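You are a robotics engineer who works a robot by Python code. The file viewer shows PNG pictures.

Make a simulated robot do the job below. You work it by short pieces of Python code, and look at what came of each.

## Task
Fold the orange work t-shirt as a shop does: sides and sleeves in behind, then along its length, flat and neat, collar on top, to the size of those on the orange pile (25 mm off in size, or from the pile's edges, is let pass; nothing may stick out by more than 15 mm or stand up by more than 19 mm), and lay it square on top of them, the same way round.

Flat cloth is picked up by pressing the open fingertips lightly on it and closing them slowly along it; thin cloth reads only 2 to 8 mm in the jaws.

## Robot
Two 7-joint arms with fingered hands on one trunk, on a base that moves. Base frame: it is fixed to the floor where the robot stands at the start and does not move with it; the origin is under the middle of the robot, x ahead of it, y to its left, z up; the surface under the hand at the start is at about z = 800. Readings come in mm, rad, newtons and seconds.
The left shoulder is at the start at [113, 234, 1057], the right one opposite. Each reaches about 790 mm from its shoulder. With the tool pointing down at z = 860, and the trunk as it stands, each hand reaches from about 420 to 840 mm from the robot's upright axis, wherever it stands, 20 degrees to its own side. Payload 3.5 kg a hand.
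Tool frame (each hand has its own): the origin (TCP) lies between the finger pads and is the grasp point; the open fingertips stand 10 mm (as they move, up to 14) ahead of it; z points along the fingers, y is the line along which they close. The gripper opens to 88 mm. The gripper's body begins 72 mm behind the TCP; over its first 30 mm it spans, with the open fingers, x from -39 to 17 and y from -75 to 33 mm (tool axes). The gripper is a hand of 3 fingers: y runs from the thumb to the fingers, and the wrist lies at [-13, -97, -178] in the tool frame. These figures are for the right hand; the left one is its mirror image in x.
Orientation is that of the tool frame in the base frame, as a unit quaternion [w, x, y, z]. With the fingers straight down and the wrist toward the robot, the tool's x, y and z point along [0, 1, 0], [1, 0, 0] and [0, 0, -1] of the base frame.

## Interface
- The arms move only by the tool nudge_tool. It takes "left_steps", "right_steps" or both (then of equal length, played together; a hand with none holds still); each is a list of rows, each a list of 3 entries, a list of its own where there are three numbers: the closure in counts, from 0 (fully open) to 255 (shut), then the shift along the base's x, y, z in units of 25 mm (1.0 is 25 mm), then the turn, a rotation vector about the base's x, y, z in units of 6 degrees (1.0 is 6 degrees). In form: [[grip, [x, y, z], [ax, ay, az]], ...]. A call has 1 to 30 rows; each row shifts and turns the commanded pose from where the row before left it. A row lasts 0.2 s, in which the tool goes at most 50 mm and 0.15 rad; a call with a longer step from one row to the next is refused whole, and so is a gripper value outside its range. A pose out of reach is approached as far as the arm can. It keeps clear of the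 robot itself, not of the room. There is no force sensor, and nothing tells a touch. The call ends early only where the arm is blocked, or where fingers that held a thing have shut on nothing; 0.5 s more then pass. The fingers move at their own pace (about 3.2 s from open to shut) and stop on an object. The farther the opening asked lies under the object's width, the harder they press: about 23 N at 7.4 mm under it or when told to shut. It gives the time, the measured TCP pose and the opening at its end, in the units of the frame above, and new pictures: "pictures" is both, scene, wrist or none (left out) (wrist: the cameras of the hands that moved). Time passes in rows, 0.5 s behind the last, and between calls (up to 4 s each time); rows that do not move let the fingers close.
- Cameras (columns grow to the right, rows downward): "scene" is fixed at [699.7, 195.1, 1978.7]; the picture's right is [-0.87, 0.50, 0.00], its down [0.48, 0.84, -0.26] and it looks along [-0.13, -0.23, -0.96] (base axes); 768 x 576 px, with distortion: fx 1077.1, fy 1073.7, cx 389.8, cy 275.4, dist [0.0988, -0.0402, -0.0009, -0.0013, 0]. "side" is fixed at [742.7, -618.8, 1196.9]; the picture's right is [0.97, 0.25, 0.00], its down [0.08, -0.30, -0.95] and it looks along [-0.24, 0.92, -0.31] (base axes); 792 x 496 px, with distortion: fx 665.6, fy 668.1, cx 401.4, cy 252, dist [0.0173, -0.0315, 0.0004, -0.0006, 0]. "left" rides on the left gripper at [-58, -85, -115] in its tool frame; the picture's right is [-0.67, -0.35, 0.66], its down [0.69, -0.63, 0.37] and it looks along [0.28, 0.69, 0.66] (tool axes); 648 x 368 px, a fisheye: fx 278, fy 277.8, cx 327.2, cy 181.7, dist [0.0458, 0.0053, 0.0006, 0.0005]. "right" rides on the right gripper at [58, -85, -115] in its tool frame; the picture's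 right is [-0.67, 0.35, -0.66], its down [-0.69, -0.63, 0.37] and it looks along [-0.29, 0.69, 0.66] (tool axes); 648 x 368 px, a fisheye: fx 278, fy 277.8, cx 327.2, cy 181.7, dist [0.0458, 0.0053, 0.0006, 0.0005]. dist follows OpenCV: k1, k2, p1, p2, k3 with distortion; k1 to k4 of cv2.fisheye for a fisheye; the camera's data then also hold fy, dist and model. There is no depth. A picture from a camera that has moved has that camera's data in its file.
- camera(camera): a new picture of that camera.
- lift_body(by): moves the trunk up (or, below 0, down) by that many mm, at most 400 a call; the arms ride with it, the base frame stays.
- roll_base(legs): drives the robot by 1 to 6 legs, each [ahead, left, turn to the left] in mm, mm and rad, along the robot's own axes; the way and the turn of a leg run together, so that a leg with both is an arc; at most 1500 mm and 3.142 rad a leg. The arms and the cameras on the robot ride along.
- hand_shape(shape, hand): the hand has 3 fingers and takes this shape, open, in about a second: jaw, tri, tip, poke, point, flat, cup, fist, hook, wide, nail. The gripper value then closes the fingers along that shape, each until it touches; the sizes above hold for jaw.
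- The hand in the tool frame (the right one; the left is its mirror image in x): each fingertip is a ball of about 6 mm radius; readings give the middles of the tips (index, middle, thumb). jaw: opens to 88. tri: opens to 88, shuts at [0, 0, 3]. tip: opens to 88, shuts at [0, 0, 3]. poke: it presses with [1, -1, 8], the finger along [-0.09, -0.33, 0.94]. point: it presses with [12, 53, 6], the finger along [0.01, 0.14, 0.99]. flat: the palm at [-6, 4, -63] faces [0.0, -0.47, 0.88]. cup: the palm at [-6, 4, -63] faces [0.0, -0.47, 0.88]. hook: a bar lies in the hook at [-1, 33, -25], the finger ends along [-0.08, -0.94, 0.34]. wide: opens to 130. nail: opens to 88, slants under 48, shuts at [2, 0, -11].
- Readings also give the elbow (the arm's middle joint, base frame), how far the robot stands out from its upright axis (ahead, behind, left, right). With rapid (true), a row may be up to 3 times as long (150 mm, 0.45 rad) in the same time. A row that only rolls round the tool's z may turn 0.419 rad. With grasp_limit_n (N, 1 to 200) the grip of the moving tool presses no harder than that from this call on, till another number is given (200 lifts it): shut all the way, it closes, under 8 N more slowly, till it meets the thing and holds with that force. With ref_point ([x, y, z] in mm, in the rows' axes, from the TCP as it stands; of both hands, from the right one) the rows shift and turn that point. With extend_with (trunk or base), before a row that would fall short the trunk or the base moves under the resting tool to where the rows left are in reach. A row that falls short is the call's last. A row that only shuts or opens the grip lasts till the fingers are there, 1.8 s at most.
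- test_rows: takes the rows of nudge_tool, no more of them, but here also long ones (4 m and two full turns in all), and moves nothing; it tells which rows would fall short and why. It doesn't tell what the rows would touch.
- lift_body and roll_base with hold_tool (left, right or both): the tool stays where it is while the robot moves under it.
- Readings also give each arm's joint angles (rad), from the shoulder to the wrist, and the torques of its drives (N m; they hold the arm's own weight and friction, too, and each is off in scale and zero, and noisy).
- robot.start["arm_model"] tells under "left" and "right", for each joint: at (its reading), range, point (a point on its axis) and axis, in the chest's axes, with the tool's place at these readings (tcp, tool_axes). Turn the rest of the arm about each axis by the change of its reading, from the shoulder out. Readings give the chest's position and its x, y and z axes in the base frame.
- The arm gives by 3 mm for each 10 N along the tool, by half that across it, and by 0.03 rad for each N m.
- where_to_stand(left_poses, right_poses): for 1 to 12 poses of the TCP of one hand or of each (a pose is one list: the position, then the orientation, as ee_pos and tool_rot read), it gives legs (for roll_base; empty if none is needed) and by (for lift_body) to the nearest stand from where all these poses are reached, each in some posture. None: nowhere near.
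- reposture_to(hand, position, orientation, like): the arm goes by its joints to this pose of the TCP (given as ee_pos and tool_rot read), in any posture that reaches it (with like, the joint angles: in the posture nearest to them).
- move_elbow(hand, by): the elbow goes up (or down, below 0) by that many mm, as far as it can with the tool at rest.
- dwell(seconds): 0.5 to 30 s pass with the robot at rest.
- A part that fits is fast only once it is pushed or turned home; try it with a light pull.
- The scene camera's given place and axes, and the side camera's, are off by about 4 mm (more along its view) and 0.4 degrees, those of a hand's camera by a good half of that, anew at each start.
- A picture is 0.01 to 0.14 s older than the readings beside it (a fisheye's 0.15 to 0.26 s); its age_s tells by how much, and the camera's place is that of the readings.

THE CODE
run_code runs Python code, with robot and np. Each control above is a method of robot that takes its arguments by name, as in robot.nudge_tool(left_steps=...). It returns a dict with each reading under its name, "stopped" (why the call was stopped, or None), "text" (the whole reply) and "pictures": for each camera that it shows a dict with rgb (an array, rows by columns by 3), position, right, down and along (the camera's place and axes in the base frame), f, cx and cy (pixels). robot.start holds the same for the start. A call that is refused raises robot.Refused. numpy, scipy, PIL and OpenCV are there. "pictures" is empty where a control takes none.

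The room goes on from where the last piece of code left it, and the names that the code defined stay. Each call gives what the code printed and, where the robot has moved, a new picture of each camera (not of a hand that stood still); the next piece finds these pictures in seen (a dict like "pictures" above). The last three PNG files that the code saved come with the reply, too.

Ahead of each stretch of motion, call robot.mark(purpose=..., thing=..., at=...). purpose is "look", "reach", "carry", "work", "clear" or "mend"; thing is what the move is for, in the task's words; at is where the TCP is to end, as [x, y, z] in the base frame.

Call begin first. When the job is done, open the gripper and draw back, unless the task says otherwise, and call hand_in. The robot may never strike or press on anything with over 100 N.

Request:
begin()

```text
The code runs in /workdir/runs/start0.
clock: 0.0
left_ee_pos: [473.6, 192.3, 1018.5]
left_tool_rot: [-0.001, 0.706, 0.708, -0.002]
left_width: 87.6
left_shape: jaw
left_fingertips: [[-4.9, 49.2, 1.9], [8.8, 50.6, 3.3], [0.3, -49.8, 0.9]]
left_joint angles: [1.689, 1.401, -0.831, 2.283, 2.046, -1.979, 1.929]
left_joint torques: [13.21, 1.86, 3.21, -1.7, -0.38, -0.15, 0.1]
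left_elbow: [289.0, 470.0, 1126.0]
right_ee_pos: [501.1, -168.3, 1031.3]
right_tool_rot: [0.0, 0.707, 0.707, 0.0]
right_width: 87.6
right_shape: jaw
right_fingertips: [[5.1, 48.5, 1.6], [-8.8, 50.2, 2.6], [-0.1, -49.0, 0.8]]
right_joint angles: [2.019, 1.363, -1.213, 2.164, -2.271, 1.784, -2.407]
right_joint torques: [10.53, 1.55, 4.8, -3.2, -0.4, -0.27, 0.02]
right_elbow: [297.0, -446.0, 1172.0]
trunk travel left (down, up): [-136.0, 319.0]
robot x, y, heading: [-2.8, -1.4, 0.001]
stands out: [560.0, 240.0, 540.0, 510.0]
chest position: [53.8, 0.1, 1051.1]
chest axes: [[0.9636, 0.0, -0.2674], [0.0, 1.0, -0.0001], [0.2674, 0.0001, 0.9636]]
at 0 s; pictures: scene, right, left, side
```

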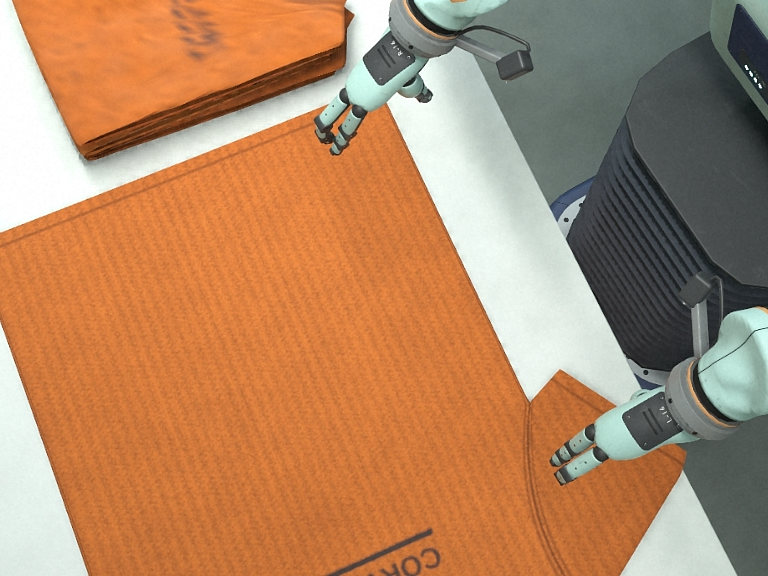

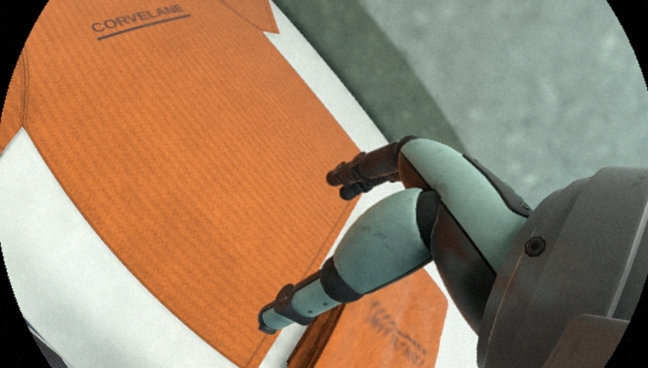

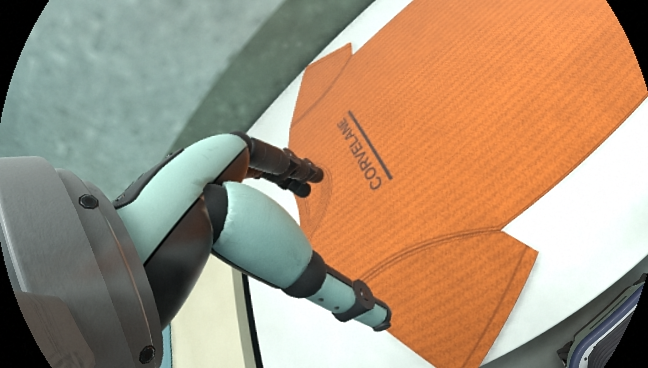

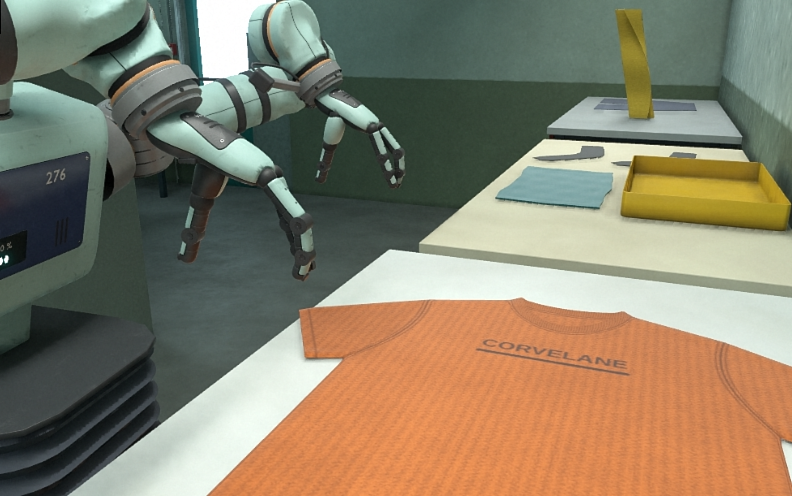

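```python
import numpy as np, cv2, json
from PIL import Image
print(robot.start.keys())
for k,v in robot.start['pictures'].items():
    print(k,{kk:(vv if kk!='rgb' else vv.shape) for kk,vv in v.items()})
print(robot.start['arm_model'])
print([m for m in dir(robot) if not m.startswith('_')])
```

```text
dict_keys(['stopped', 'text', 'clock', 'left_ee_pos', 'left_tool_rot', 'left_width', 'left_shape', 'left_fingertips', 'left_joint angles', 'left_joint torques', 'left_elbow', 'right_ee_pos', 'right_tool_rot', 'right_width', 'right_shape', 'right_fingertips', 'right_joint angles', 'right_joint torques', 'right_elbow', 'trunk travel left (down, up)', 'robot x, y, heading', 'stands out', 'chest position', 'chest axes', 'pictures', 'arm_model'])
scene {'position': array([ 699.7,  195.1, 1978.7]), 'right': array([-0.866 ,  0.5001,  0.    ]), 'down': array([ 0.4823,  0.8351, -0.2645]), 'along': array([-0.1323, -0.2291, -0.9644]), 'f': 1077.1, 'cx': 389.8, 'cy': 275.4, 'fy': 1073.7, 'dist': array([ 0.0988, -0.0402, -0.0009, -0.0013,  0.    ]), 'model': 'radial', 'age_s': 0.044, 'rgb': (576, 768, 3)}
right {'position': array([ 415.8, -110. , 1146.5]), 'right': array([ 0.3488, -0.6706,  0.6547]), 'down': array([-0.6305, -0.6847, -0.3655]), 'along': array([ 0.6934, -0.2853, -0.6616]), 'f': 278.0, 'cx': 327.2, 'cy': 181.7, 'fy': 277.8, 'dist': array([0.0458, 0.0053, 0.0006, 0.0005]), 'model': 'fisheye', 'age_s': 0.208, 'rgb': (368, 648, 3)}
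left {'position': array([ 389.9,  134.1, 1133.6]), 'right': array([-0.349 , -0.6716, -0.6536]), 'down': array([-0.633 ,  0.6833, -0.3641]), 'along': array([ 0.6911,  0.2866, -0.6635]), 'f': 278.0, 'cx': 327.2, 'cy': 181.7, 'fy': 277.8, 'dist': array([0.0458, 0.0053, 0.0006, 0.0005]), 'model': 'fisheye', 'age_s': 0.197, 'rgb': (368, 648, 3)}
side {'position': array([ 742.7, -618.8, 1196.9]), 'right': array([0.967 , 0.2549, 0.    ]), 'down': array([ 0.0792, -0.3005, -0.9505]), 'along': array([-0.2423,  0.9191, -0.3108]), 'f': 665.6, 'cx': 401.4, 'cy': 252.0, 'fy': 668.1, 'dist': array([ 0.0173, -0.0315,  0.0004, -0.0006,  0.    ]), 'model': 'radial', 'age_s': 0.031, 'rgb': (496, 792, 3)}
{'left': {'at': [1.69018, 1.40063, -0.83165, 2.28237, 2.04535, -1.97973, 1.92894], 'range': [[-1.15192, 2.96706], [-0.40143, 2.56563], [-2.56563, 2.56563], [0.03491, 2.51327], [-2.86234, 2.86234], [-2.86234, 2.86234], [-3.00197, 3.00197]], 'point': [[35.6, 172.9, 0.4], [55.3, 233.7, 21.8], [95.8, 309.2, 50.4], [206.9, 469.7, 135.0], [240.3, 390.4, 177.4], [267.5, 204.7, 228.1], [311.2, 204.8, 194.6]], 'axis': [[0.0012, -0.9553, -0.2956], [-0.1228, -0.2935, 0.948], [-0.4485, -0.8357, -0.3168], [0.6872, -0.0958, -0.7202], [-0.1399, 0.9553, -0.2605], [-0.891, 0.3002, -0.3406], [-0.794, -0.0007, 0.608]], 'slides': [False, False, False, False, False, False, False], 'tcp': [408.5, 192.1, 82.8], 'tool_axes': [[-0.0027, 1.0, -0.0024], [0.9634, 0.0033, 0.2682], [0.2682, -0.0016, -0.9634]]}, 'right': {'at': [2.01882, 1.36328, -1.21248, 2.16368, -2.27015, 1.7839, -2.40629], 'range': [[-1.15192, 2.96706], [-0.40143, 2.56563], [-2.56563, 2.56563], [0.03491, 2.51327], [-2.86234, 2.86234], [-2.86234, 2.86234], [-3.00197, 3.00197]], 'point': [[35.6, -173.1, 0.4], [53.5, -232.1, 27.7], [92.9, -301.9, 69.4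], [201.7, -446.5, 181.2], [243.6, -367.2, 215.5], [290.3, -181.3, 247.4], [334.0, -181.3, 214.1]], 'axis': [[-0.0011, -0.9554, 0.2954], [0.4367, -0.2662, -0.8593], [0.4363, -0.7727, 0.4611], [-0.6849, 0.0472, 0.7271], [0.2402, 0.9568, 0.1641], [0.0461, 0.6424, -0.765], [0.7955, 0.0, -0.6059]], 'slides': [False, False, False, False, False, False, False], 'tcp': [431.7, -168.6, 102.4], 'tool_axes': [[0.0003, 1.0, 0.0003], [0.9627, -0.0003, 0.2707], [0.2707, 0.0003, -0.9627]]}}
['Refused', 'start']
at 0 s; pictures: none, as the robot has not moved
```

```python
def proj(cam,P):
    P=np.asarray(P,float); sh=P.shape[:-1]
    d=P.reshape(-1,3)-cam['position']
    X=d@cam['right'];Y=d@cam['down'];Z=d@cam['along']
    k=cam['dist']
    if cam['model']=='fisheye':
        r=np.hypot(X,Y); th=np.arctan2(r,Z)
        td=th*(1+k[0]*th**2+k[1]*th**4+k[2]*th**6+k[3]*th**8)
        u=td*X/np.maximum(r,1e-9); v=td*Y/np.maximum(r,1e-9)
        bad=th>1.45
    else:
        x=X/Z;y=Y/Z;r2=x*x+y*y
        rad=1+k[0]*r2+k[1]*r2**2+k[4]*r2**3
        u=x*rad+2*k[2]*x*y+k[3]*(r2+2*x*x); v=y*rad+k[2]*(r2+2*y*y)+2*k[3]*x*y
        bad=(Z<=0)|(r2>0.9)
    uv=np.stack([cam['cx']+cam['f']*u,cam['cy']+cam['fy']*v],-1)
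    uv[bad]=-1000
    return uv.reshape(sh+(2,))
def ray(cam,uv):
    K=np.array([[cam['f'],0,cam['cx']],[0,cam['fy'],cam['cy']],[0,0,1.]])
    p=np.array(uv,float).reshape(-1,1,2)
    if cam['model']=='fisheye':
        k=cam['dist']; out=[]
        for (u,v) in p.reshape(-1,2):
            a=(u-cam['cx'])/cam['f'];b=(v-cam['cy'])/cam['fy'];td=np.hypot(a,b);th=td
            for i in range(20):
                th=td/(1+k[0]*th**2+k[1]*th**4+k[2]*th**6+k[3]*th**8)
            s=np.sin(th)/max(td,1e-9)
            out.append(a*s*cam['right']+b*s*cam['down']+np.cos(th)*cam['along'])
        d=np.array(out)
    else:
        n=cv2.undistortPoints(p,K,np.array(cam['dist'],float)).reshape(-1,2)
        d=n[:,:1]*cam['right']+n[:,1:]*cam['down']+cam['along']
    return d/np.linalg.norm(d,axis=1,keepdims=True)
def hit(cam,uv,z=800):
    d=ray(cam,uv); t=(z-cam['position'][2])/d[:,2]
    return cam['position']+d*t[:,None]
def tri(obs):
    A=np.zeros((3,3));b=np.zeros(3)
    for cam,uv in obs:
        d=ray(cam,uv)[0];M=np.eye(3)-np.outer(d,d);A+=M;b+=M@cam['position']
    p=np.linalg.solve(A,b)
    return p,[np.round(proj(c,p)-np.array(uv),1).tolist() for c,uv in obs]
def rect(cam,z=800,xr=(150,1250),yr=(-750,750),s=1.0,grid=100):
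    # picture: up = +x, left = +y
    xs=np.arange(xr[1],xr[0],-1/s); ys=np.arange(yr[1],yr[0],-1/s)
    Yg,Xg=np.meshgrid(ys,xs)
    uv=proj(cam,np.stack([Xg,Yg,np.full_like(Xg,z)],-1)).astype(np.float32)
    im=cv2.remap(np.ascontiguousarray(cam['rgb']),uv[...,0],uv[...,1],cv2.INTER_CUBIC)
    if grid:
        ov=im.copy()
        for x in range(int(np.ceil(xr[0]/grid))*grid,int(xr[1]),grid):
            r=int(round((xr[1]-x)*s)); cv2.line(ov,(0,r),(im.shape[1],r),(0,0,255),1)
        for y in range(int(np.ceil(yr[0]/grid))*grid,int(yr[1]),grid):
            c=int(round((yr[1]-y)*s)); cv2.line(ov,(c,0),(c,im.shape[0]),(0,0,255),1)
        im=cv2.addWeighted(ov,0.35,im,0.65,0)
        for x in range(int(np.ceil(xr[0]/grid))*grid,int(xr[1]),grid):
            r=int(round((xr[1]-x)*s)); cv2.putText(im,str(x),(2,r-2),0,0.45,(0,160,255),1)
        for y in range(int(np.ceil(yr[0]/grid))*grid,int(yr[1]),grid):
            c=int(round((yr[1]-y)*s)); cv2.putText(im,str(y),(c+2,12),0,0.45,(0,160,255),1)
    return im
def save(im,n): Image.fromarray(im).save(n)
S0=robot.start['pictures']
save(rect(S0['scene'],s=0.9),'a.png')
save(rect(S0['left'],s=0.9),'b.png')
save(rect(S0['right'],s=0.9),'c.png')
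```

```text
at 0 s; pictures: a.png, b.png, c.png
```

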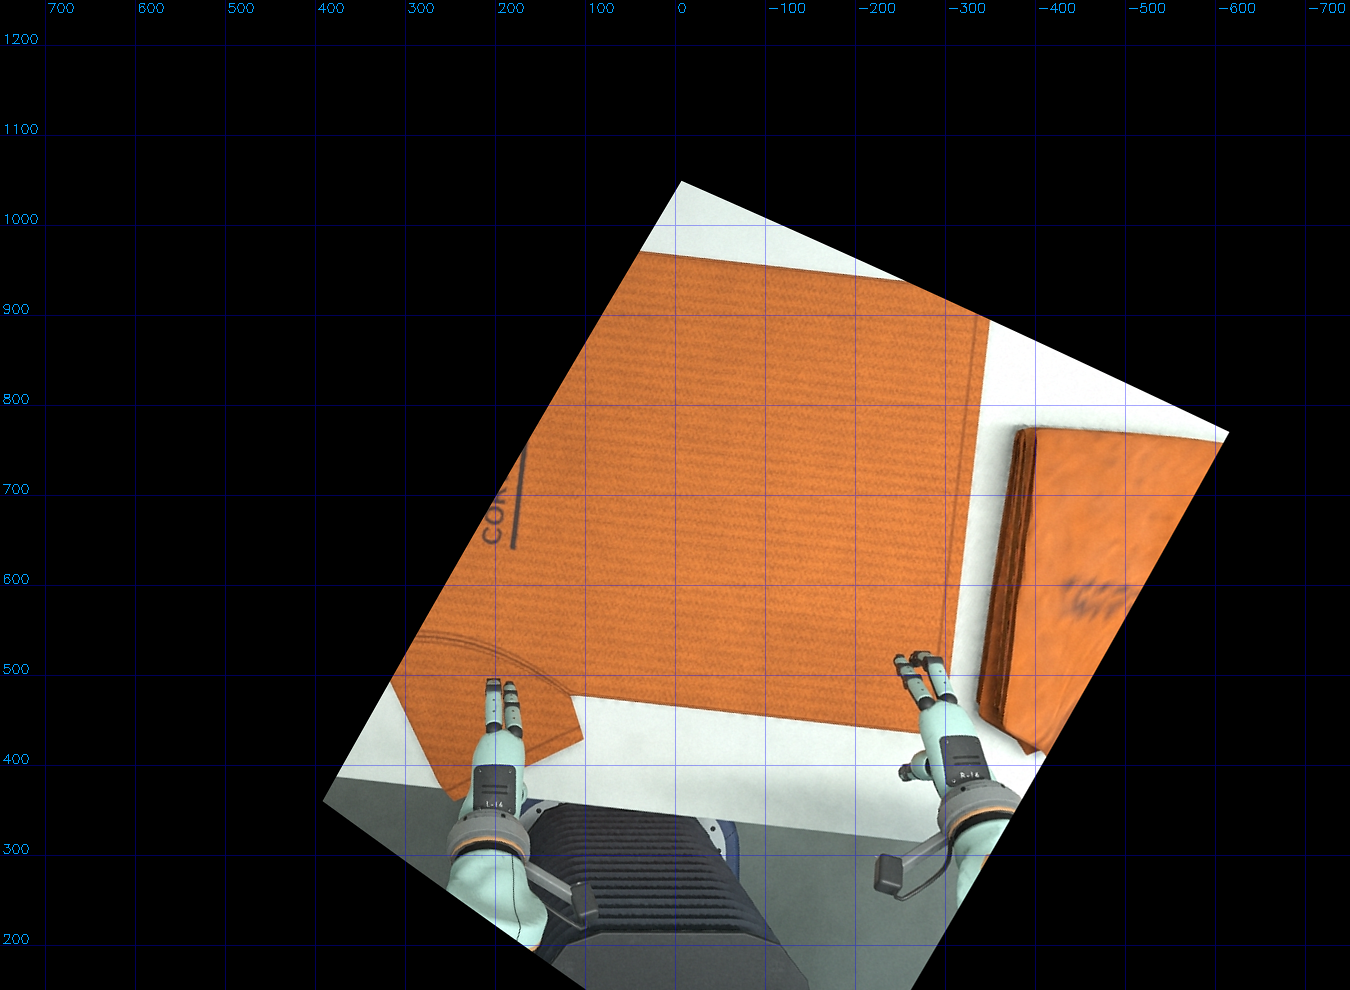

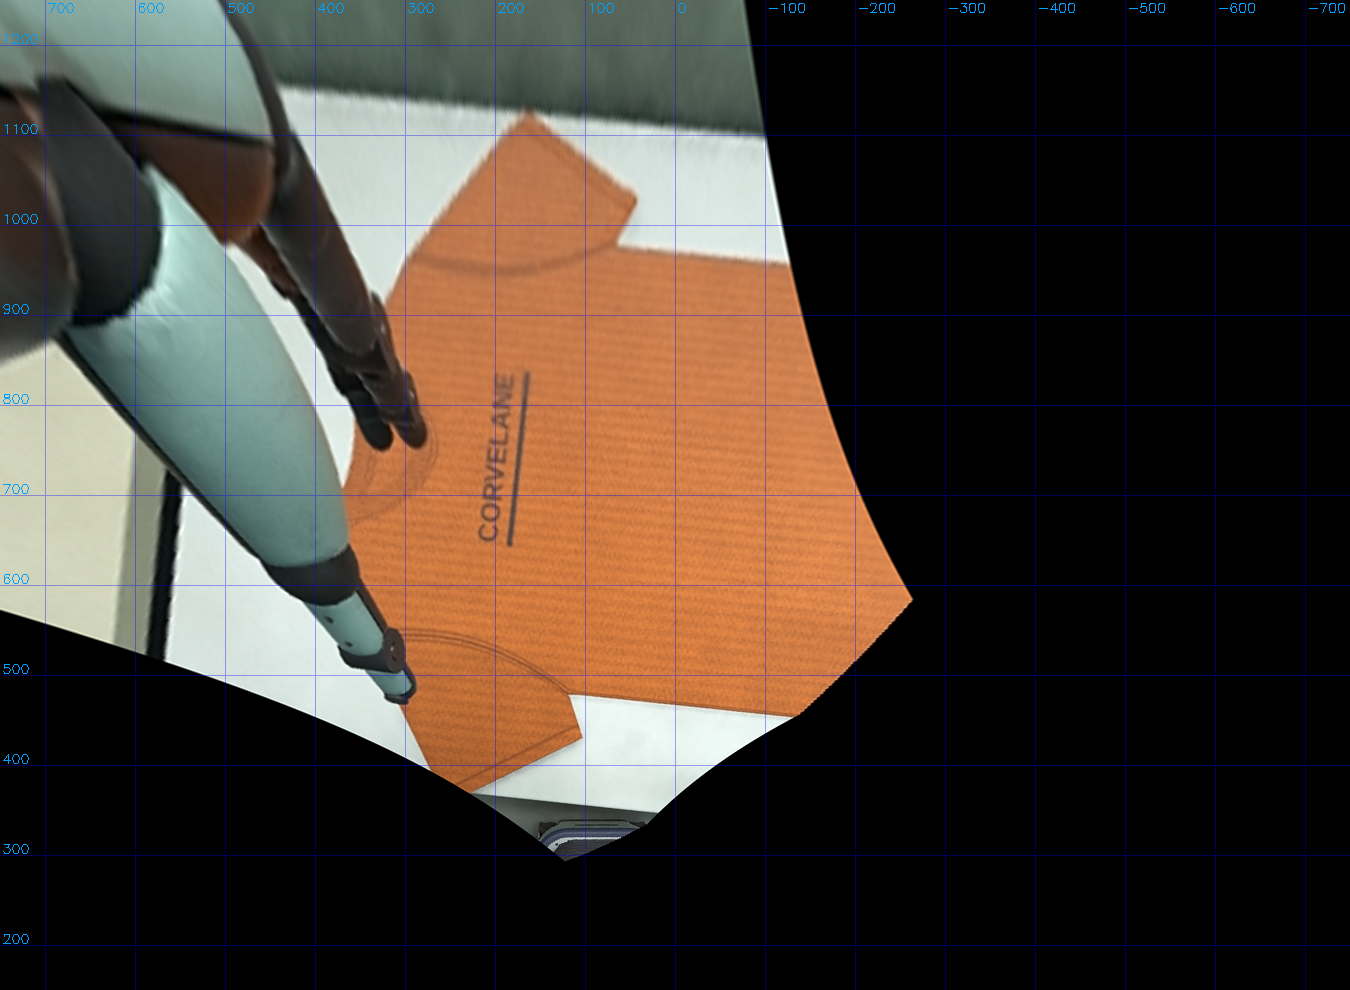

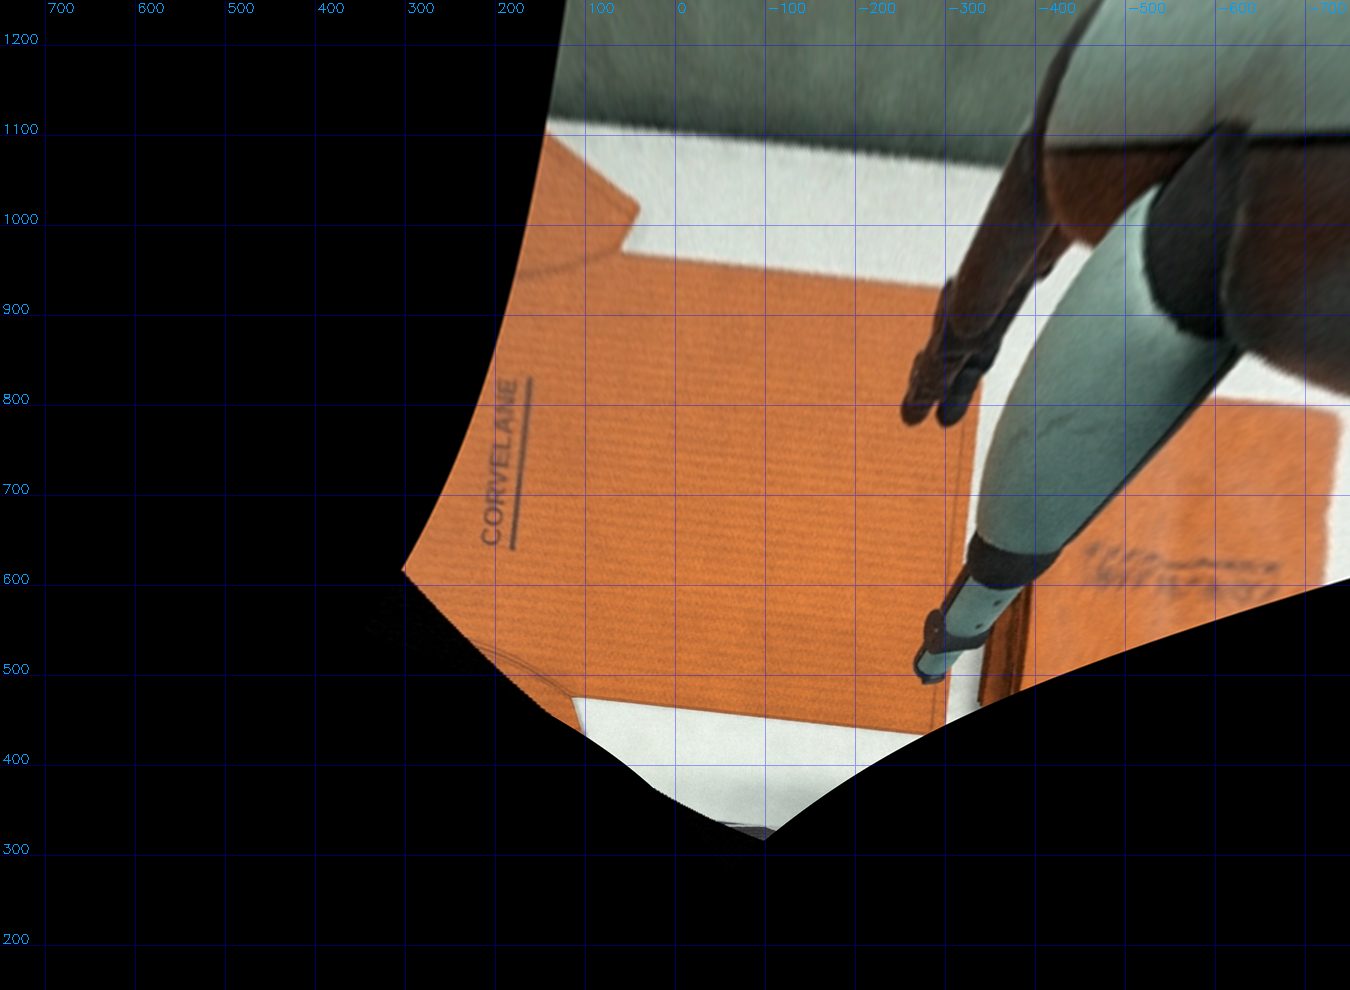

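```python
def crop(cam,x0,y0,x1,y1,k=3):
    im=cam['rgb'][y0:y1,x0:x1]
    return cv2.resize(im,None,fx=k,fy=k,interpolation=cv2.INTER_CUBIC)
save(crop(S0['scene'],0,0,400,200,3),'a.png')
save(rect(S0['side'],s=0.9),'b.png')
save(crop(S0['right'],230,220,500,368,4),'c.png')
```

```text
at 0 s; pictures: a.png, b.png, c.png
```

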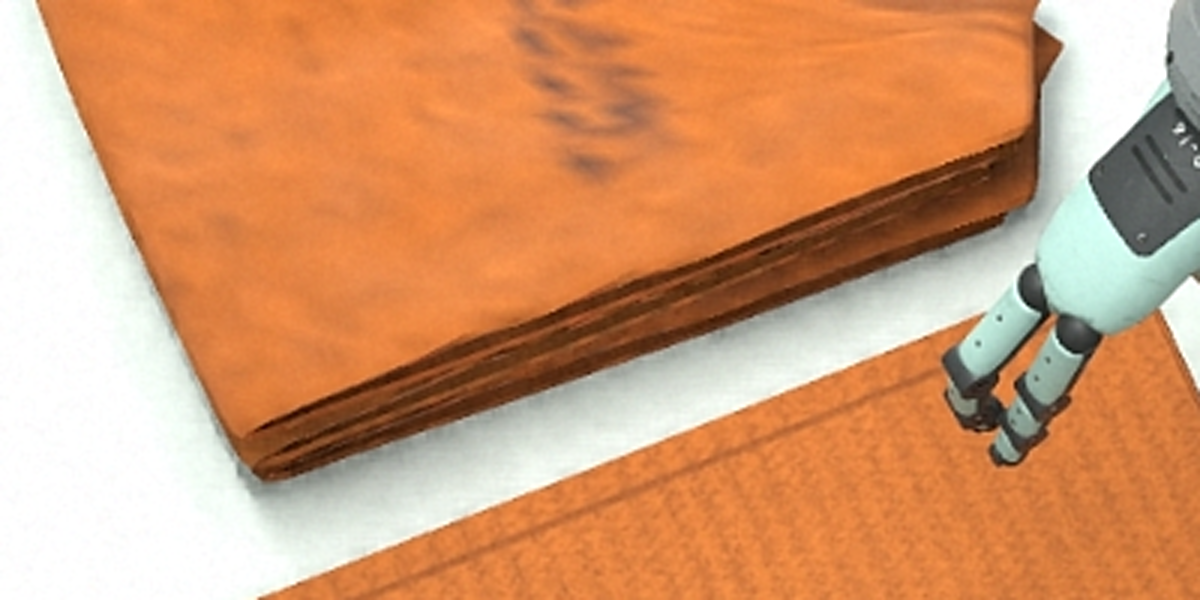

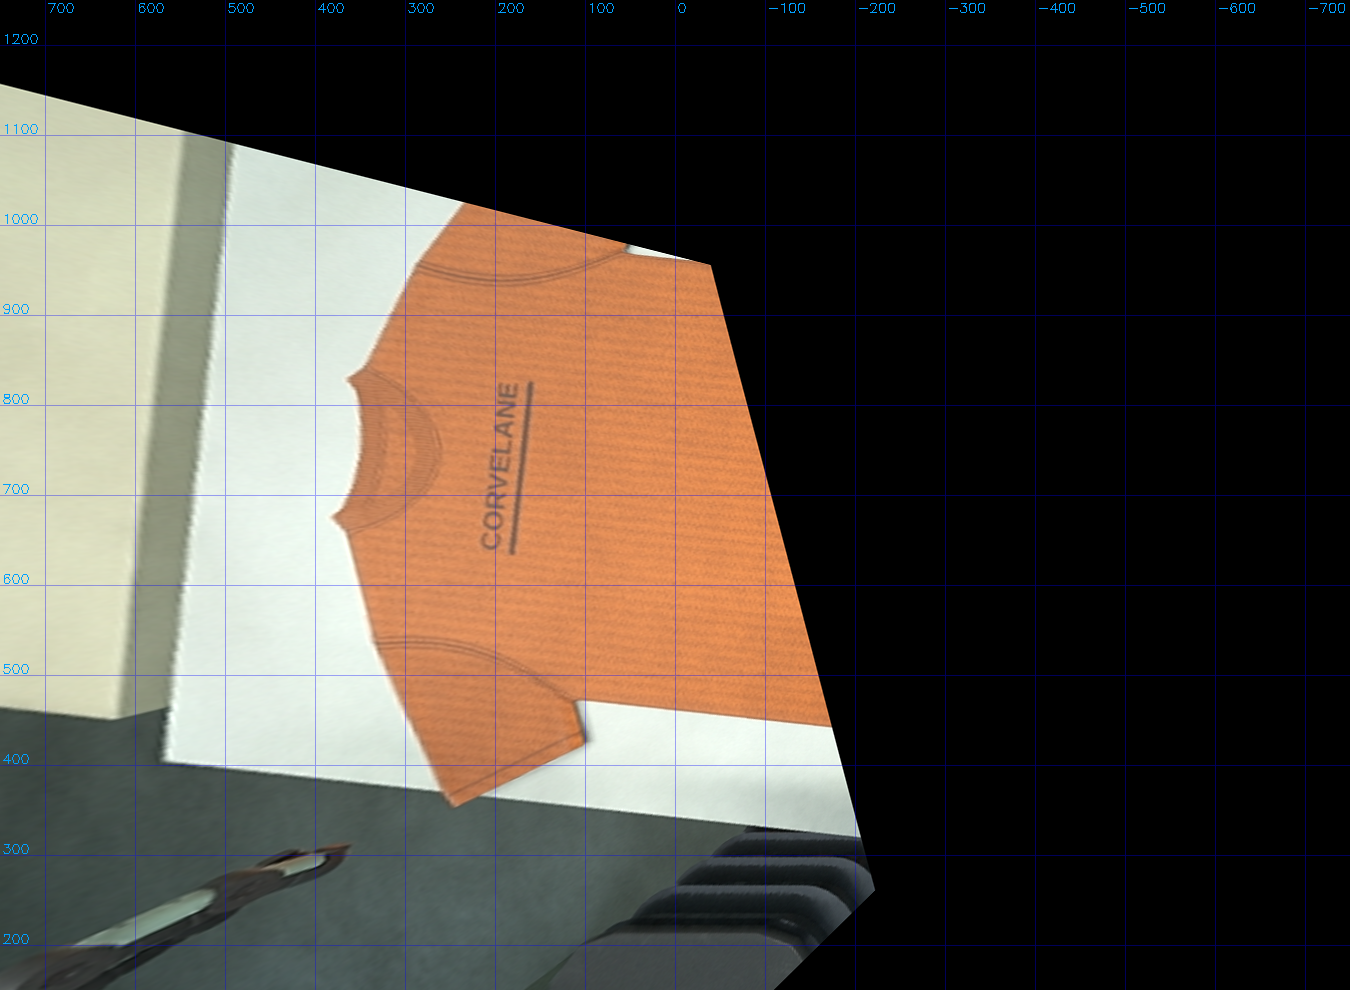

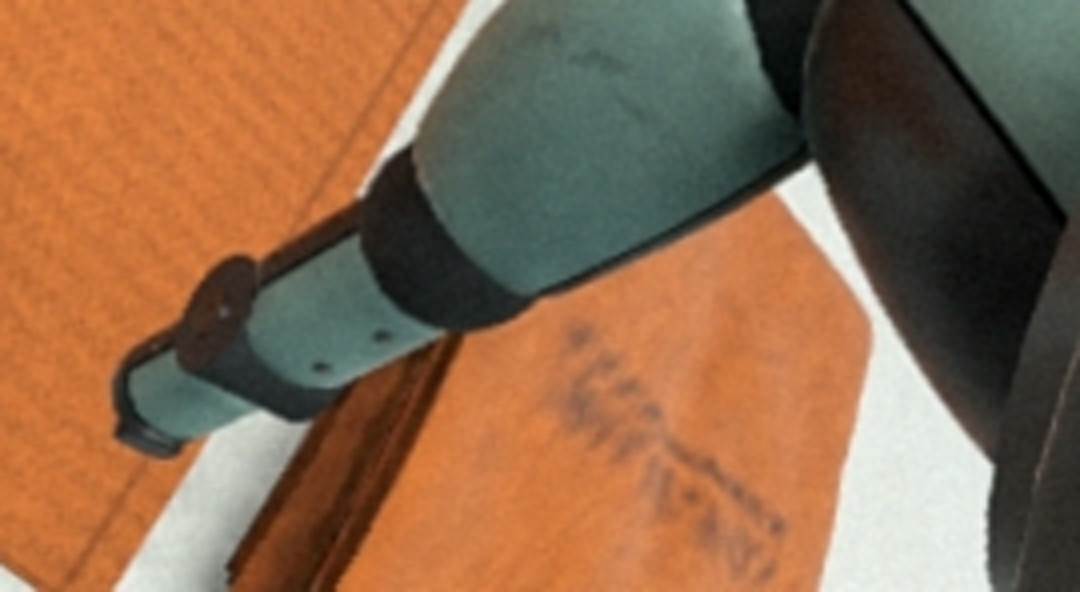

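```python
rows=[]
for z in (830,845,860):
    a=rect(S0['scene'],z=z,xr=(380,830),yr=(-740,-300),s=1.0,grid=50)
    b=rect(S0['right'],z=z,xr=(380,830),yr=(-740,-300),s=1.0,grid=50)
    rows.append(np.vstack([a,b]))
save(np.hstack(rows),'a.png')
# table height from shared features
for nm,ob in dict(
 armpit=[(S0['scene'],(528.5,401)),(S0['left'],(501,229.5)),(S0['side'],(343,358.5)),(S0['right'],(22.5,126))],
 cuff=[(S0['scene'],(560,369.5)),(S0['left'],(538,252)),(S0['side'],(304,358.5))],
 line=[(S0['scene'],(431,531)),(S0['left'],(392.5,179)),(S0['side'],(476,349.5)),(S0['right'],(97,38.5))]).items():
    print(nm,tri(ob))
```

```text
armpit (array([475.95312416, 115.68404811, 798.49308605]), [[1.5, -0.5], [3.1, 0.4], [3.8, -0.5], [-0.1, 0.2]])
cuff (array([427.47295764, 102.13166742, 798.46690389]), [[0.7, -1.2], [2.9, 1.4], [3.9, -0.2]])
line (array([638.48281945, 181.46476747, 800.82141436]), [[2.3, -1.1], [1.3, 0.1], [3.1, -0.9], [-0.1, 0.3]])
at 0 s; pictures: a.png
```

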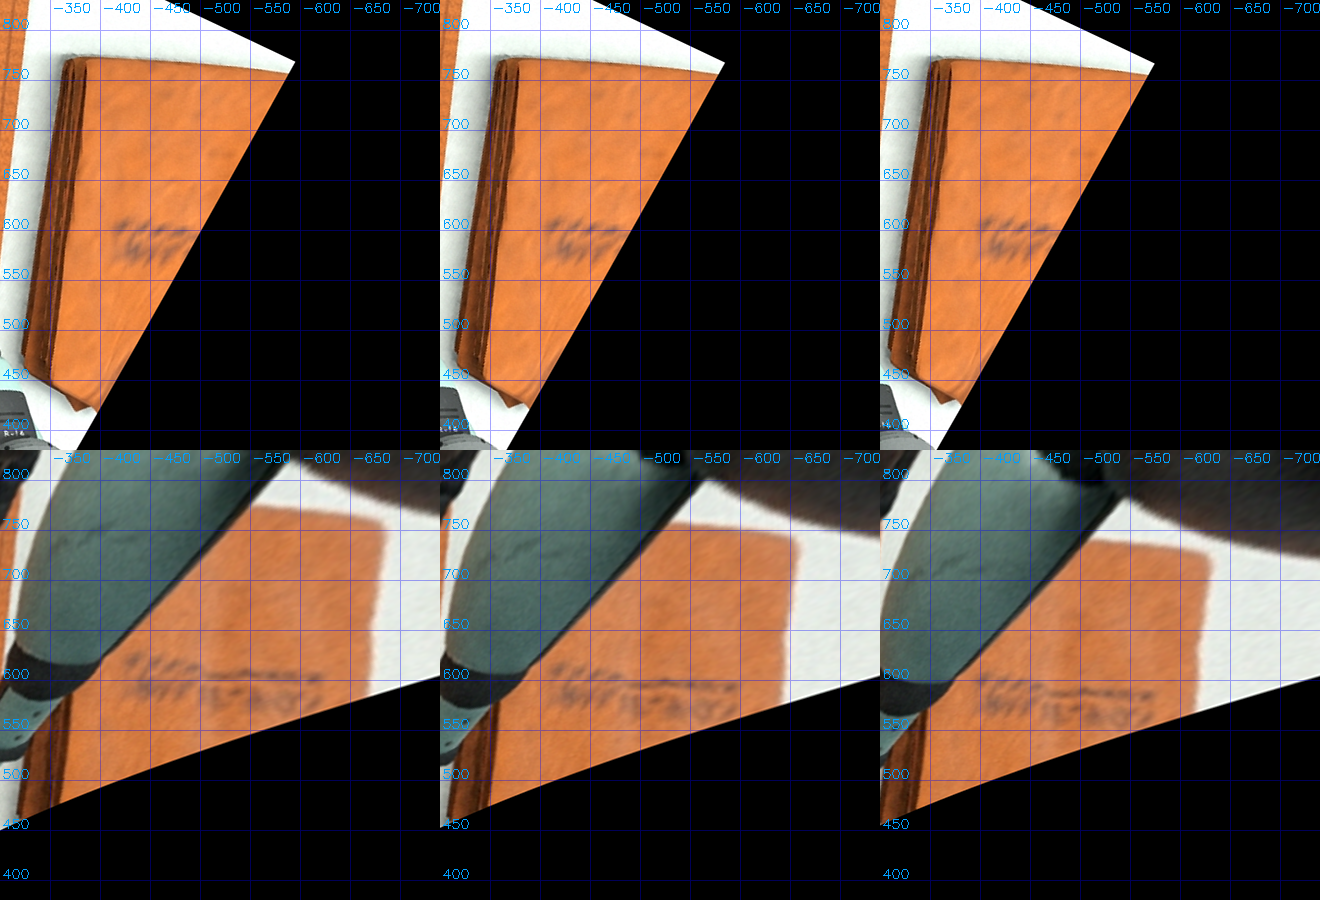

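```python
from scipy.spatial.transform import Rotation as Rot, Slerp
TH=np.radians(-6.5)
EU=np.array([np.cos(TH),np.sin(TH),0]);EV=np.array([-np.sin(TH),np.cos(TH),0]);EZ=np.array([0,0,1.])
def W(u,v,z): return u*EU+v*EV+z*EZ
def UV(p): p=np.asarray(p,float); return np.stack([p@EU,p@EV,p@EZ],-1)
def rectT(cam,z=800,ur=(300,1150),vr=(-650,550),s=1.0,grid=50):
    us=np.arange(ur[1],ur[0],-1/s); vs=np.arange(vr[1],vr[0],-1/s)
    V,U=np.meshgrid(vs,us)
    P=U[...,None]*EU+V[...,None]*EV+z*EZ
    uv=proj(cam,P).astype(np.float32)
    im=cv2.remap(np.ascontiguousarray(cam['rgb']),uv[...,0],uv[...,1],cv2.INTER_CUBIC)
    if grid:
        ov=im.copy()
        X=range(int(np.ceil(ur[0]/grid))*grid,int(ur[1]),grid);Y=range(int(np.ceil(vr[0]/grid))*grid,int(vr[1]),grid)
        for x in X:
            r=int(round((ur[1]-x)*s)); cv2.line(ov,(0,r),(im.shape[1],r),(0,0,255),1)
        for y in Y:
            c=int(round((vr[1]-y)*s)); cv2.line(ov,(c,0),(c,im.shape[0]),(0,0,255),1)
        im=cv2.addWeighted(ov,0.3,im,0.7,0)
        for x in X:
            r=int(round((ur[1]-x)*s)); cv2.putText(im,str(x),(2,r-2),0,0.4,(0,120,255),1)
        for y in Y:
            c=int(round((vr[1]-y)*s)); cv2.putText(im,str(y),(c+2,12),0,0.4,(0,120,255),1)
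    return im
save(rectT(S0['scene'],s=1.1),'a.png'); save(rectT(S0['side'],ur=(300,1050),vr=(0,550),s=1.4),'b.png')
R0=Rot.from_matrix(np.array([[0,1,0],[1,0,0],[0,0,-1.]]).T)
def ori(yaw=0,pitch=0,roll=0):
    # yaw from table frame (deg); pitch>0: fingers point toward tool +y (away from the wrist)
    return Rot.from_euler('z',TH+np.radians(yaw))*Rot.from_euler('y',-np.radians(pitch))*Rot.from_euler('x',np.radians(roll))*R0
def q(R): x=R.as_quat(); return [float(x[3]),float(x[0]),float(x[1]),float(x[2])]
def fromq(a): return Rot.from_quat([a[1],a[2],a[3],a[0]])
def pose(u,v,z,**k): return [float(a) for a in W(u,v,z)]+q(ori(**k))
print(ori(0,30).as_matrix().round(2))
for uf in (853,780,750,720):
    uN=uf-282
    L=[pose(571,392,810),pose(uN+230,392,1050),pose(uN,392,815,pitch=35),pose(uf,392,810),pose(uN+40,392,1050)]
    Rr=[pose(571,-226,810),pose(uN+230,-226,1050),pose(uN,-226,815,pitch=35),pose(uf,-226,810),pose(uN+40,-226,1050)]
    r=robot.where_to_stand(left_poses=L,right_poses=Rr); print(uf,r['text'])
```

```text
[[ 0.11  0.86  0.5 ]
 [ 0.99 -0.1  -0.06]
 [ 0.    0.5  -0.87]]
853 legs: [[150.0, 75.0, 0.0]]
by: 0.0
780 legs: [[150.0, 0.0, 0.0]]
by: 100.0
750 legs: [[150.0, 75.0, 0.0]]
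by: 100.0
720 legs: [[150.0, 150.0, 0.0]]
by: 100.0
at 0 s; pictures: scene, side, a.png, b.png
```

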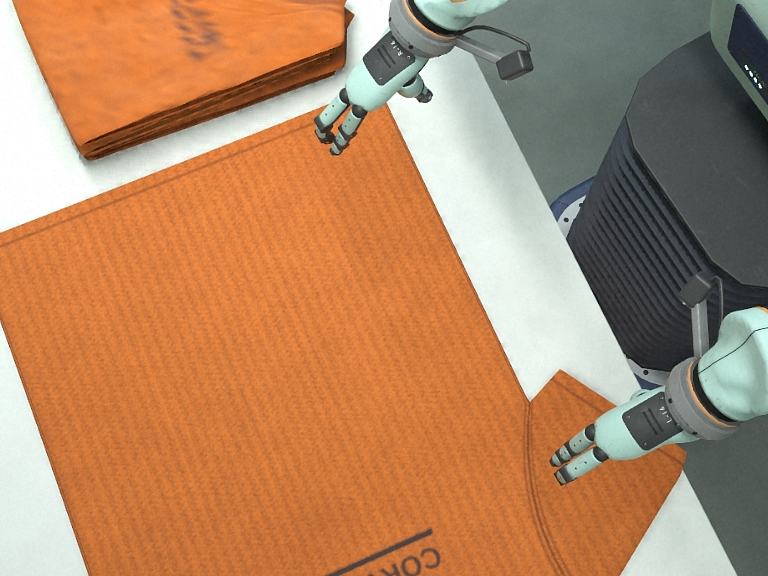

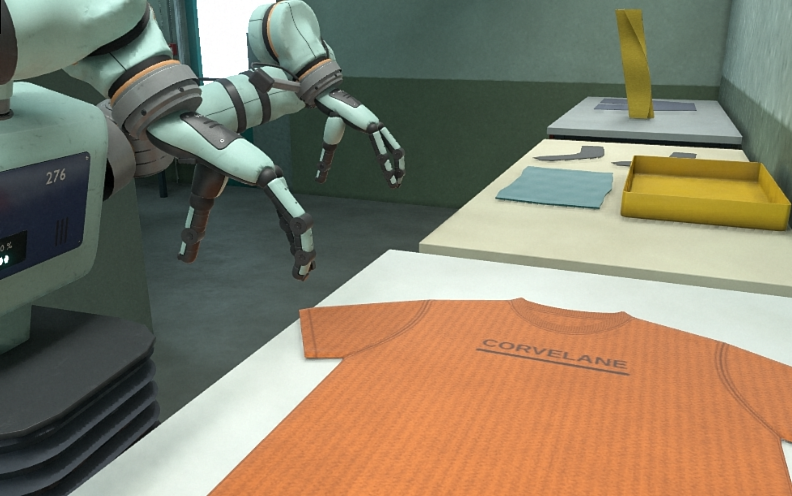

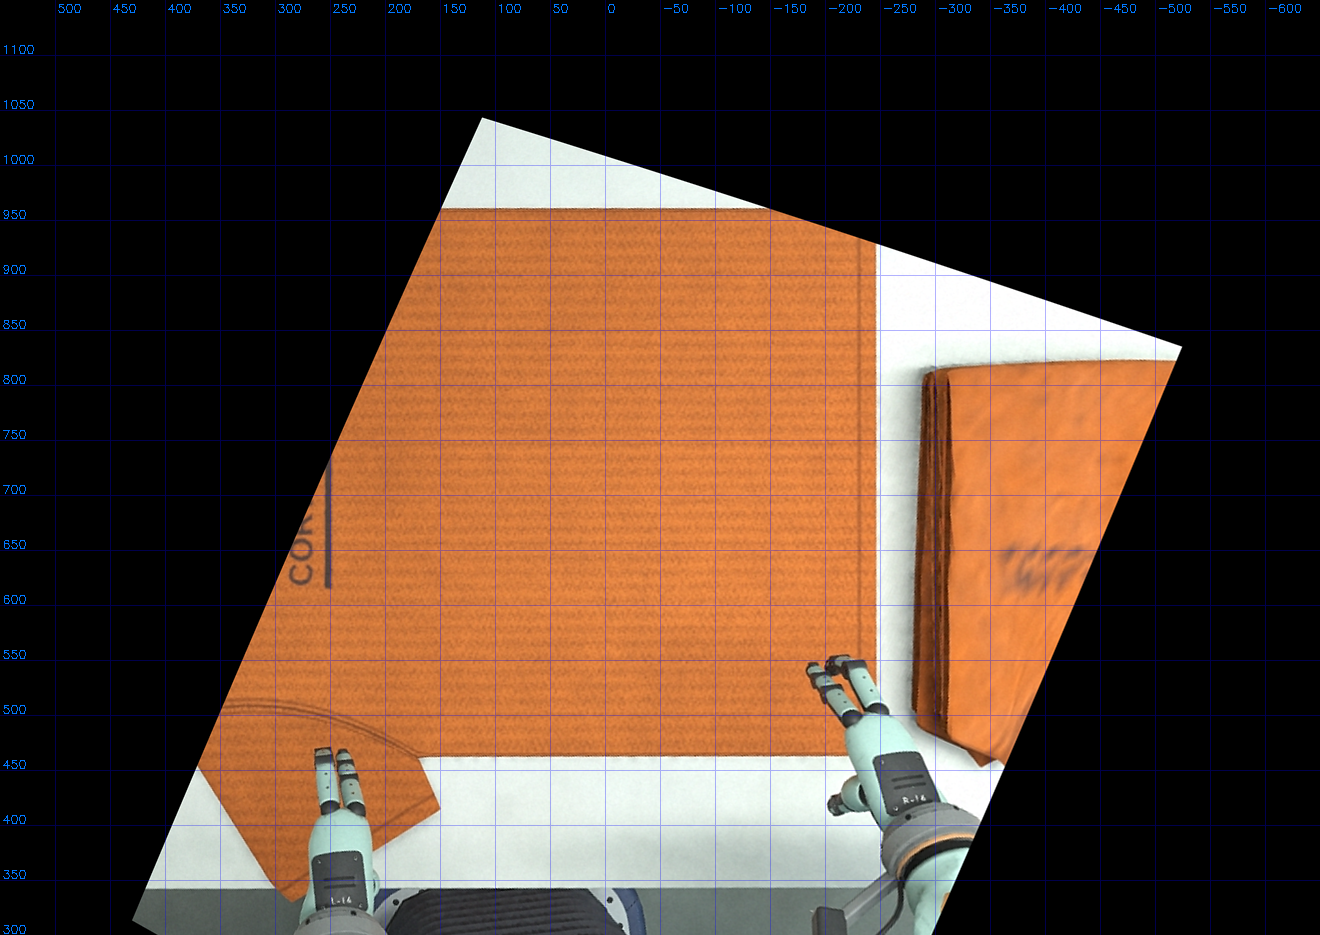

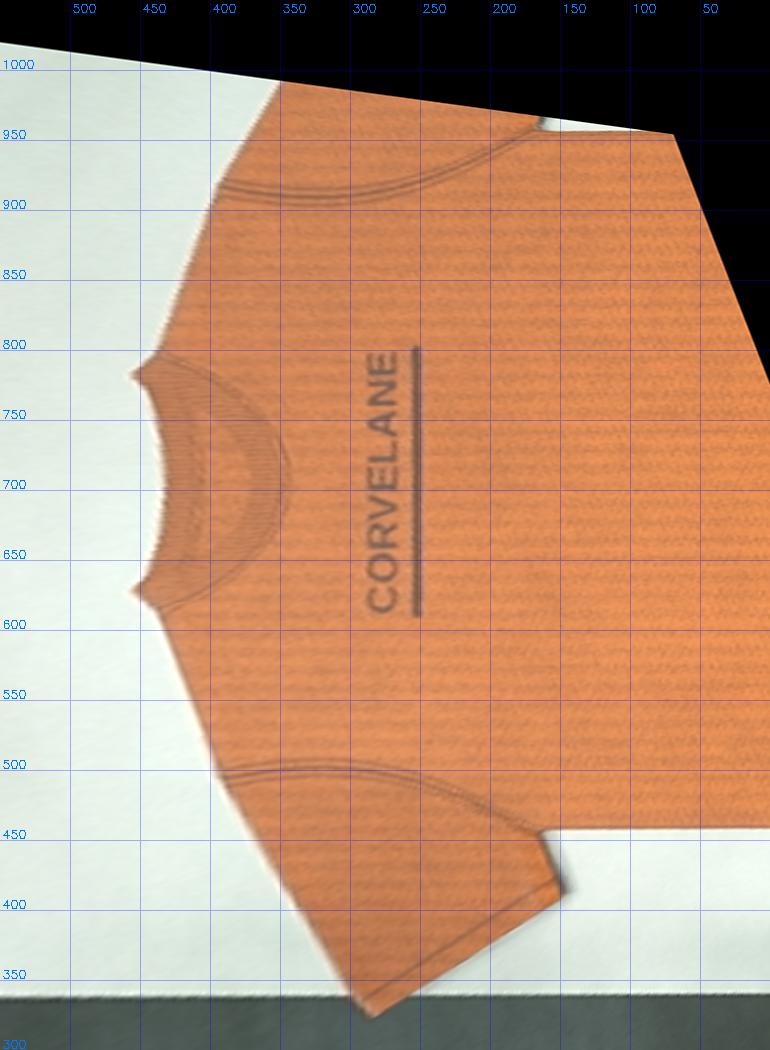

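```python
def cur(r,h): return np.array(r[h+'_ee_pos'],float),fromq(r[h+'_tool_rot'])
def row(p0,Ra,p1,Rb,g): return [int(round(g)),[float(a) for a in (p1-p0)/25],[float(a) for a in np.degrees((Rb*Ra.inv()).as_rotvec())/6]]
def trows(r,h,ps):
    p,R=cur(r,h);out=[]
    for (p1,R1) in ps:
        out.append(row(p,R,p1,R1,0));p,R=p1,R1
    return out
st=robot.start
for h,v in (('left',392),('right',-226)):
  for u in (571,650,700,750,800,850):
    for pt in (0,20):
        t=robot.test_rows(**{h+'_steps':trows(st,h,[(W(u,v,810),ori(0,pt))])})
        print(h,u,pt,t['text'][:330].replace('\n',' | '))
```

```text
left 571 0 every row is in reach | left fingertips at the last pose, as now bent (base frame): [[659.0, 314.0, 810.0], [661.0, 328.0, 809.0], [561.0, 330.0, 810.0]]
left 571 20 every row is in reach | left fingertips at the last pose, as now bent (base frame): [[656.0, 314.0, 827.0], [659.0, 328.0, 826.0], [564.0, 330.0, 793.0]]
left 650 0 every row is in reach | left fingertips at the last pose, as now bent (base frame): [[737.0, 305.0, 810.0], [740.0, 319.0, 809.0], [639.0, 321.0, 810.0]]
left 650 20 every row is in reach | left fingertips at the last pose, as now bent (base frame): [[735.0, 306.0, 827.0], [738.0, 319.0, 826.0], [643.0, 321.0, 793.0]]
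left 700 0 every row is in reach | left fingertips at the last pose, as now bent (base frame): [[787.0, 300.0, 810.0], [789.0, 313.0, 809.0], [689.0, 316.0, 810.0]]
left 700 20 every row is in reach | left fingertips at the last pose, as now bent (base frame): [[785.0, 300.0, 827.0], [787.0, 314.0, 826.0], [692.0, 315.0, 793.0]]
left 750 0 every row is in reach | left fingertips at the last pose, as now bent (base frame): [[837.0, 294.0, 810.0], [839.0, 308.0, 809.0], [739.0, 310.0, 810.0]]
left 750 20 every row is in reach | left fingertips at the last pose, as now bent (base frame): [[834.0, 294.0, 827.0], [837.0, 308.0, 826.0], [742.0, 310.0, 793.0]]
left 800 0 left hand would fall short: row 1 (row 1: the arm is stretched; short by 54.0 mm and 0.017 rad; the last pose is in reach with the trunk moved by -100.0 mm; with extend_with the robot looks for a place from which the rows are in reach) | left fingertips at the last pose, as now bent (base frame): [[886.0, 288.0, 810.0], [889.0, 30
left 800 20 left hand would fall short: row 1 (row 1: the arm is stretched; short by 5.0 mm and 0.0 rad; the last pose is in reach with the trunk moved by -100.0 mm; with extend_with the robot looks for a place from which the rows are in reach) | left fingertips at the last pose, as now bent (base frame): [[884.0, 289.0, 827.0], [887.0, 302.0
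left 850 0 left hand would fall short: row 1 (row 1: the arm is stretched; short by 106.0 mm and 0.017 rad; no clear posture reaches the last pose from here; it does with the base 200.0 mm ahead and 0.0 to the left; with extend_with the robot looks for a place from which the rows are in reach) | left fingertips at the last pose, as now bent 
left 850 20 left hand would fall short: row 1 (row 1: the arm is stretched; short by 58.0 mm and 0.035 rad; the last pose is in reach with the trunk moved by -100.0 mm; with extend_with the robot looks for a place from which the rows are in reach) | left fingertips at the last pose, as now bent (base frame): [[934.0, 283.0, 827.0], [936.0, 29
right 571 0 every row is in reach | right fingertips at the last pose, as now bent (base frame): [[590.0, -290.0, 809.0], [589.0, -304.0, 808.0], [491.0, -284.0, 810.0]]
right 571 20 right hand would fall short: row 1 (row 1: joint 5 at its end (1 is at the shoulder); short by 84.0 mm and 0.122 rad; another posture of the arm reaches the last pose; with extend_with the robot looks for a place from which the rows are in reach) | right fingertips at the last pose, as now bent (base frame): [[588.0, -290.0, 826.0
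right 650 0 every row is in reach | right fingertips at the last pose, as now bent (base frame): [[668.0, -299.0, 809.0], [668.0, -313.0, 808.0], [569.0, -293.0, 810.0]]
right 650 20 right hand would fall short: row 1 (row 1: joint 5 at its end (1 is at the shoulder); short by 68.0 mm and 0.105 rad; another posture of the arm reaches the last pose; with extend_with the robot looks for a place from which the rows are in reach) | right fingertips at the last pose, as now bent (base frame): [[666.0, -299.0, 826.0
right 700 0 every row is in reach | right fingertips at the last pose, as now bent (base frame): [[718.0, -305.0, 809.0], [717.0, -319.0, 808.0], [619.0, -298.0, 810.0]]
right 700 20 right hand would fall short: row 1 (row 1: joint 5 at its end (1 is at the shoulder); short by 40.0 mm and 0.052 rad; another posture of the arm reaches the last pose; with extend_with the robot looks for a place from which the rows are in reach) | right fingertips at the last pose, as now bent (base frame): [[716.0, -304.0, 826.0
right 750 0 every row is in reach | right fingertips at the last pose, as now bent (base frame): [[768.0, -310.0, 809.0], [767.0, -324.0, 808.0], [669.0, -304.0, 810.0]]
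right 750 20 every row is in reach | right fingertips at the last pose, as now bent (base frame): [[765.0, -310.0, 826.0], [765.0, -324.0, 826.0], [672.0, -304.0, 793.0]]
right 800 0 every row is in reach | right fingertips at the last pose, as now bent (base frame): [[817.0, -316.0, 809.0], [817.0, -330.0, 808.0], [719.0, -310.0, 810.0]]
right 800 20 every row is in reach | right fingertips at the last pose, as now bent (base frame): [[815.0, -316.0, 826.0], [815.0, -330.0, 826.0], [722.0, -310.0, 793.0]]
right 850 0 right hand would fall short: row 1 (row 1: joint 7 at its end (1 is at the shoulder); short by 44.0 mm and 0.017 rad; the last pose is in reach with the trunk moved by -50.0 mm; with extend_with the robot looks for a place from which the rows are in reach) | right fingertips at the last pose, as now bent (base frame): [[867.0, -32
right 850 20 every row is in reach | right fingertips at the last pose, as now bent (base frame): [[865.0, -321.0, 826.0], [865.0, -335.0, 826.0], [772.0, -316.0, 793.0]]
at 0 s; pictures: scene, side
```

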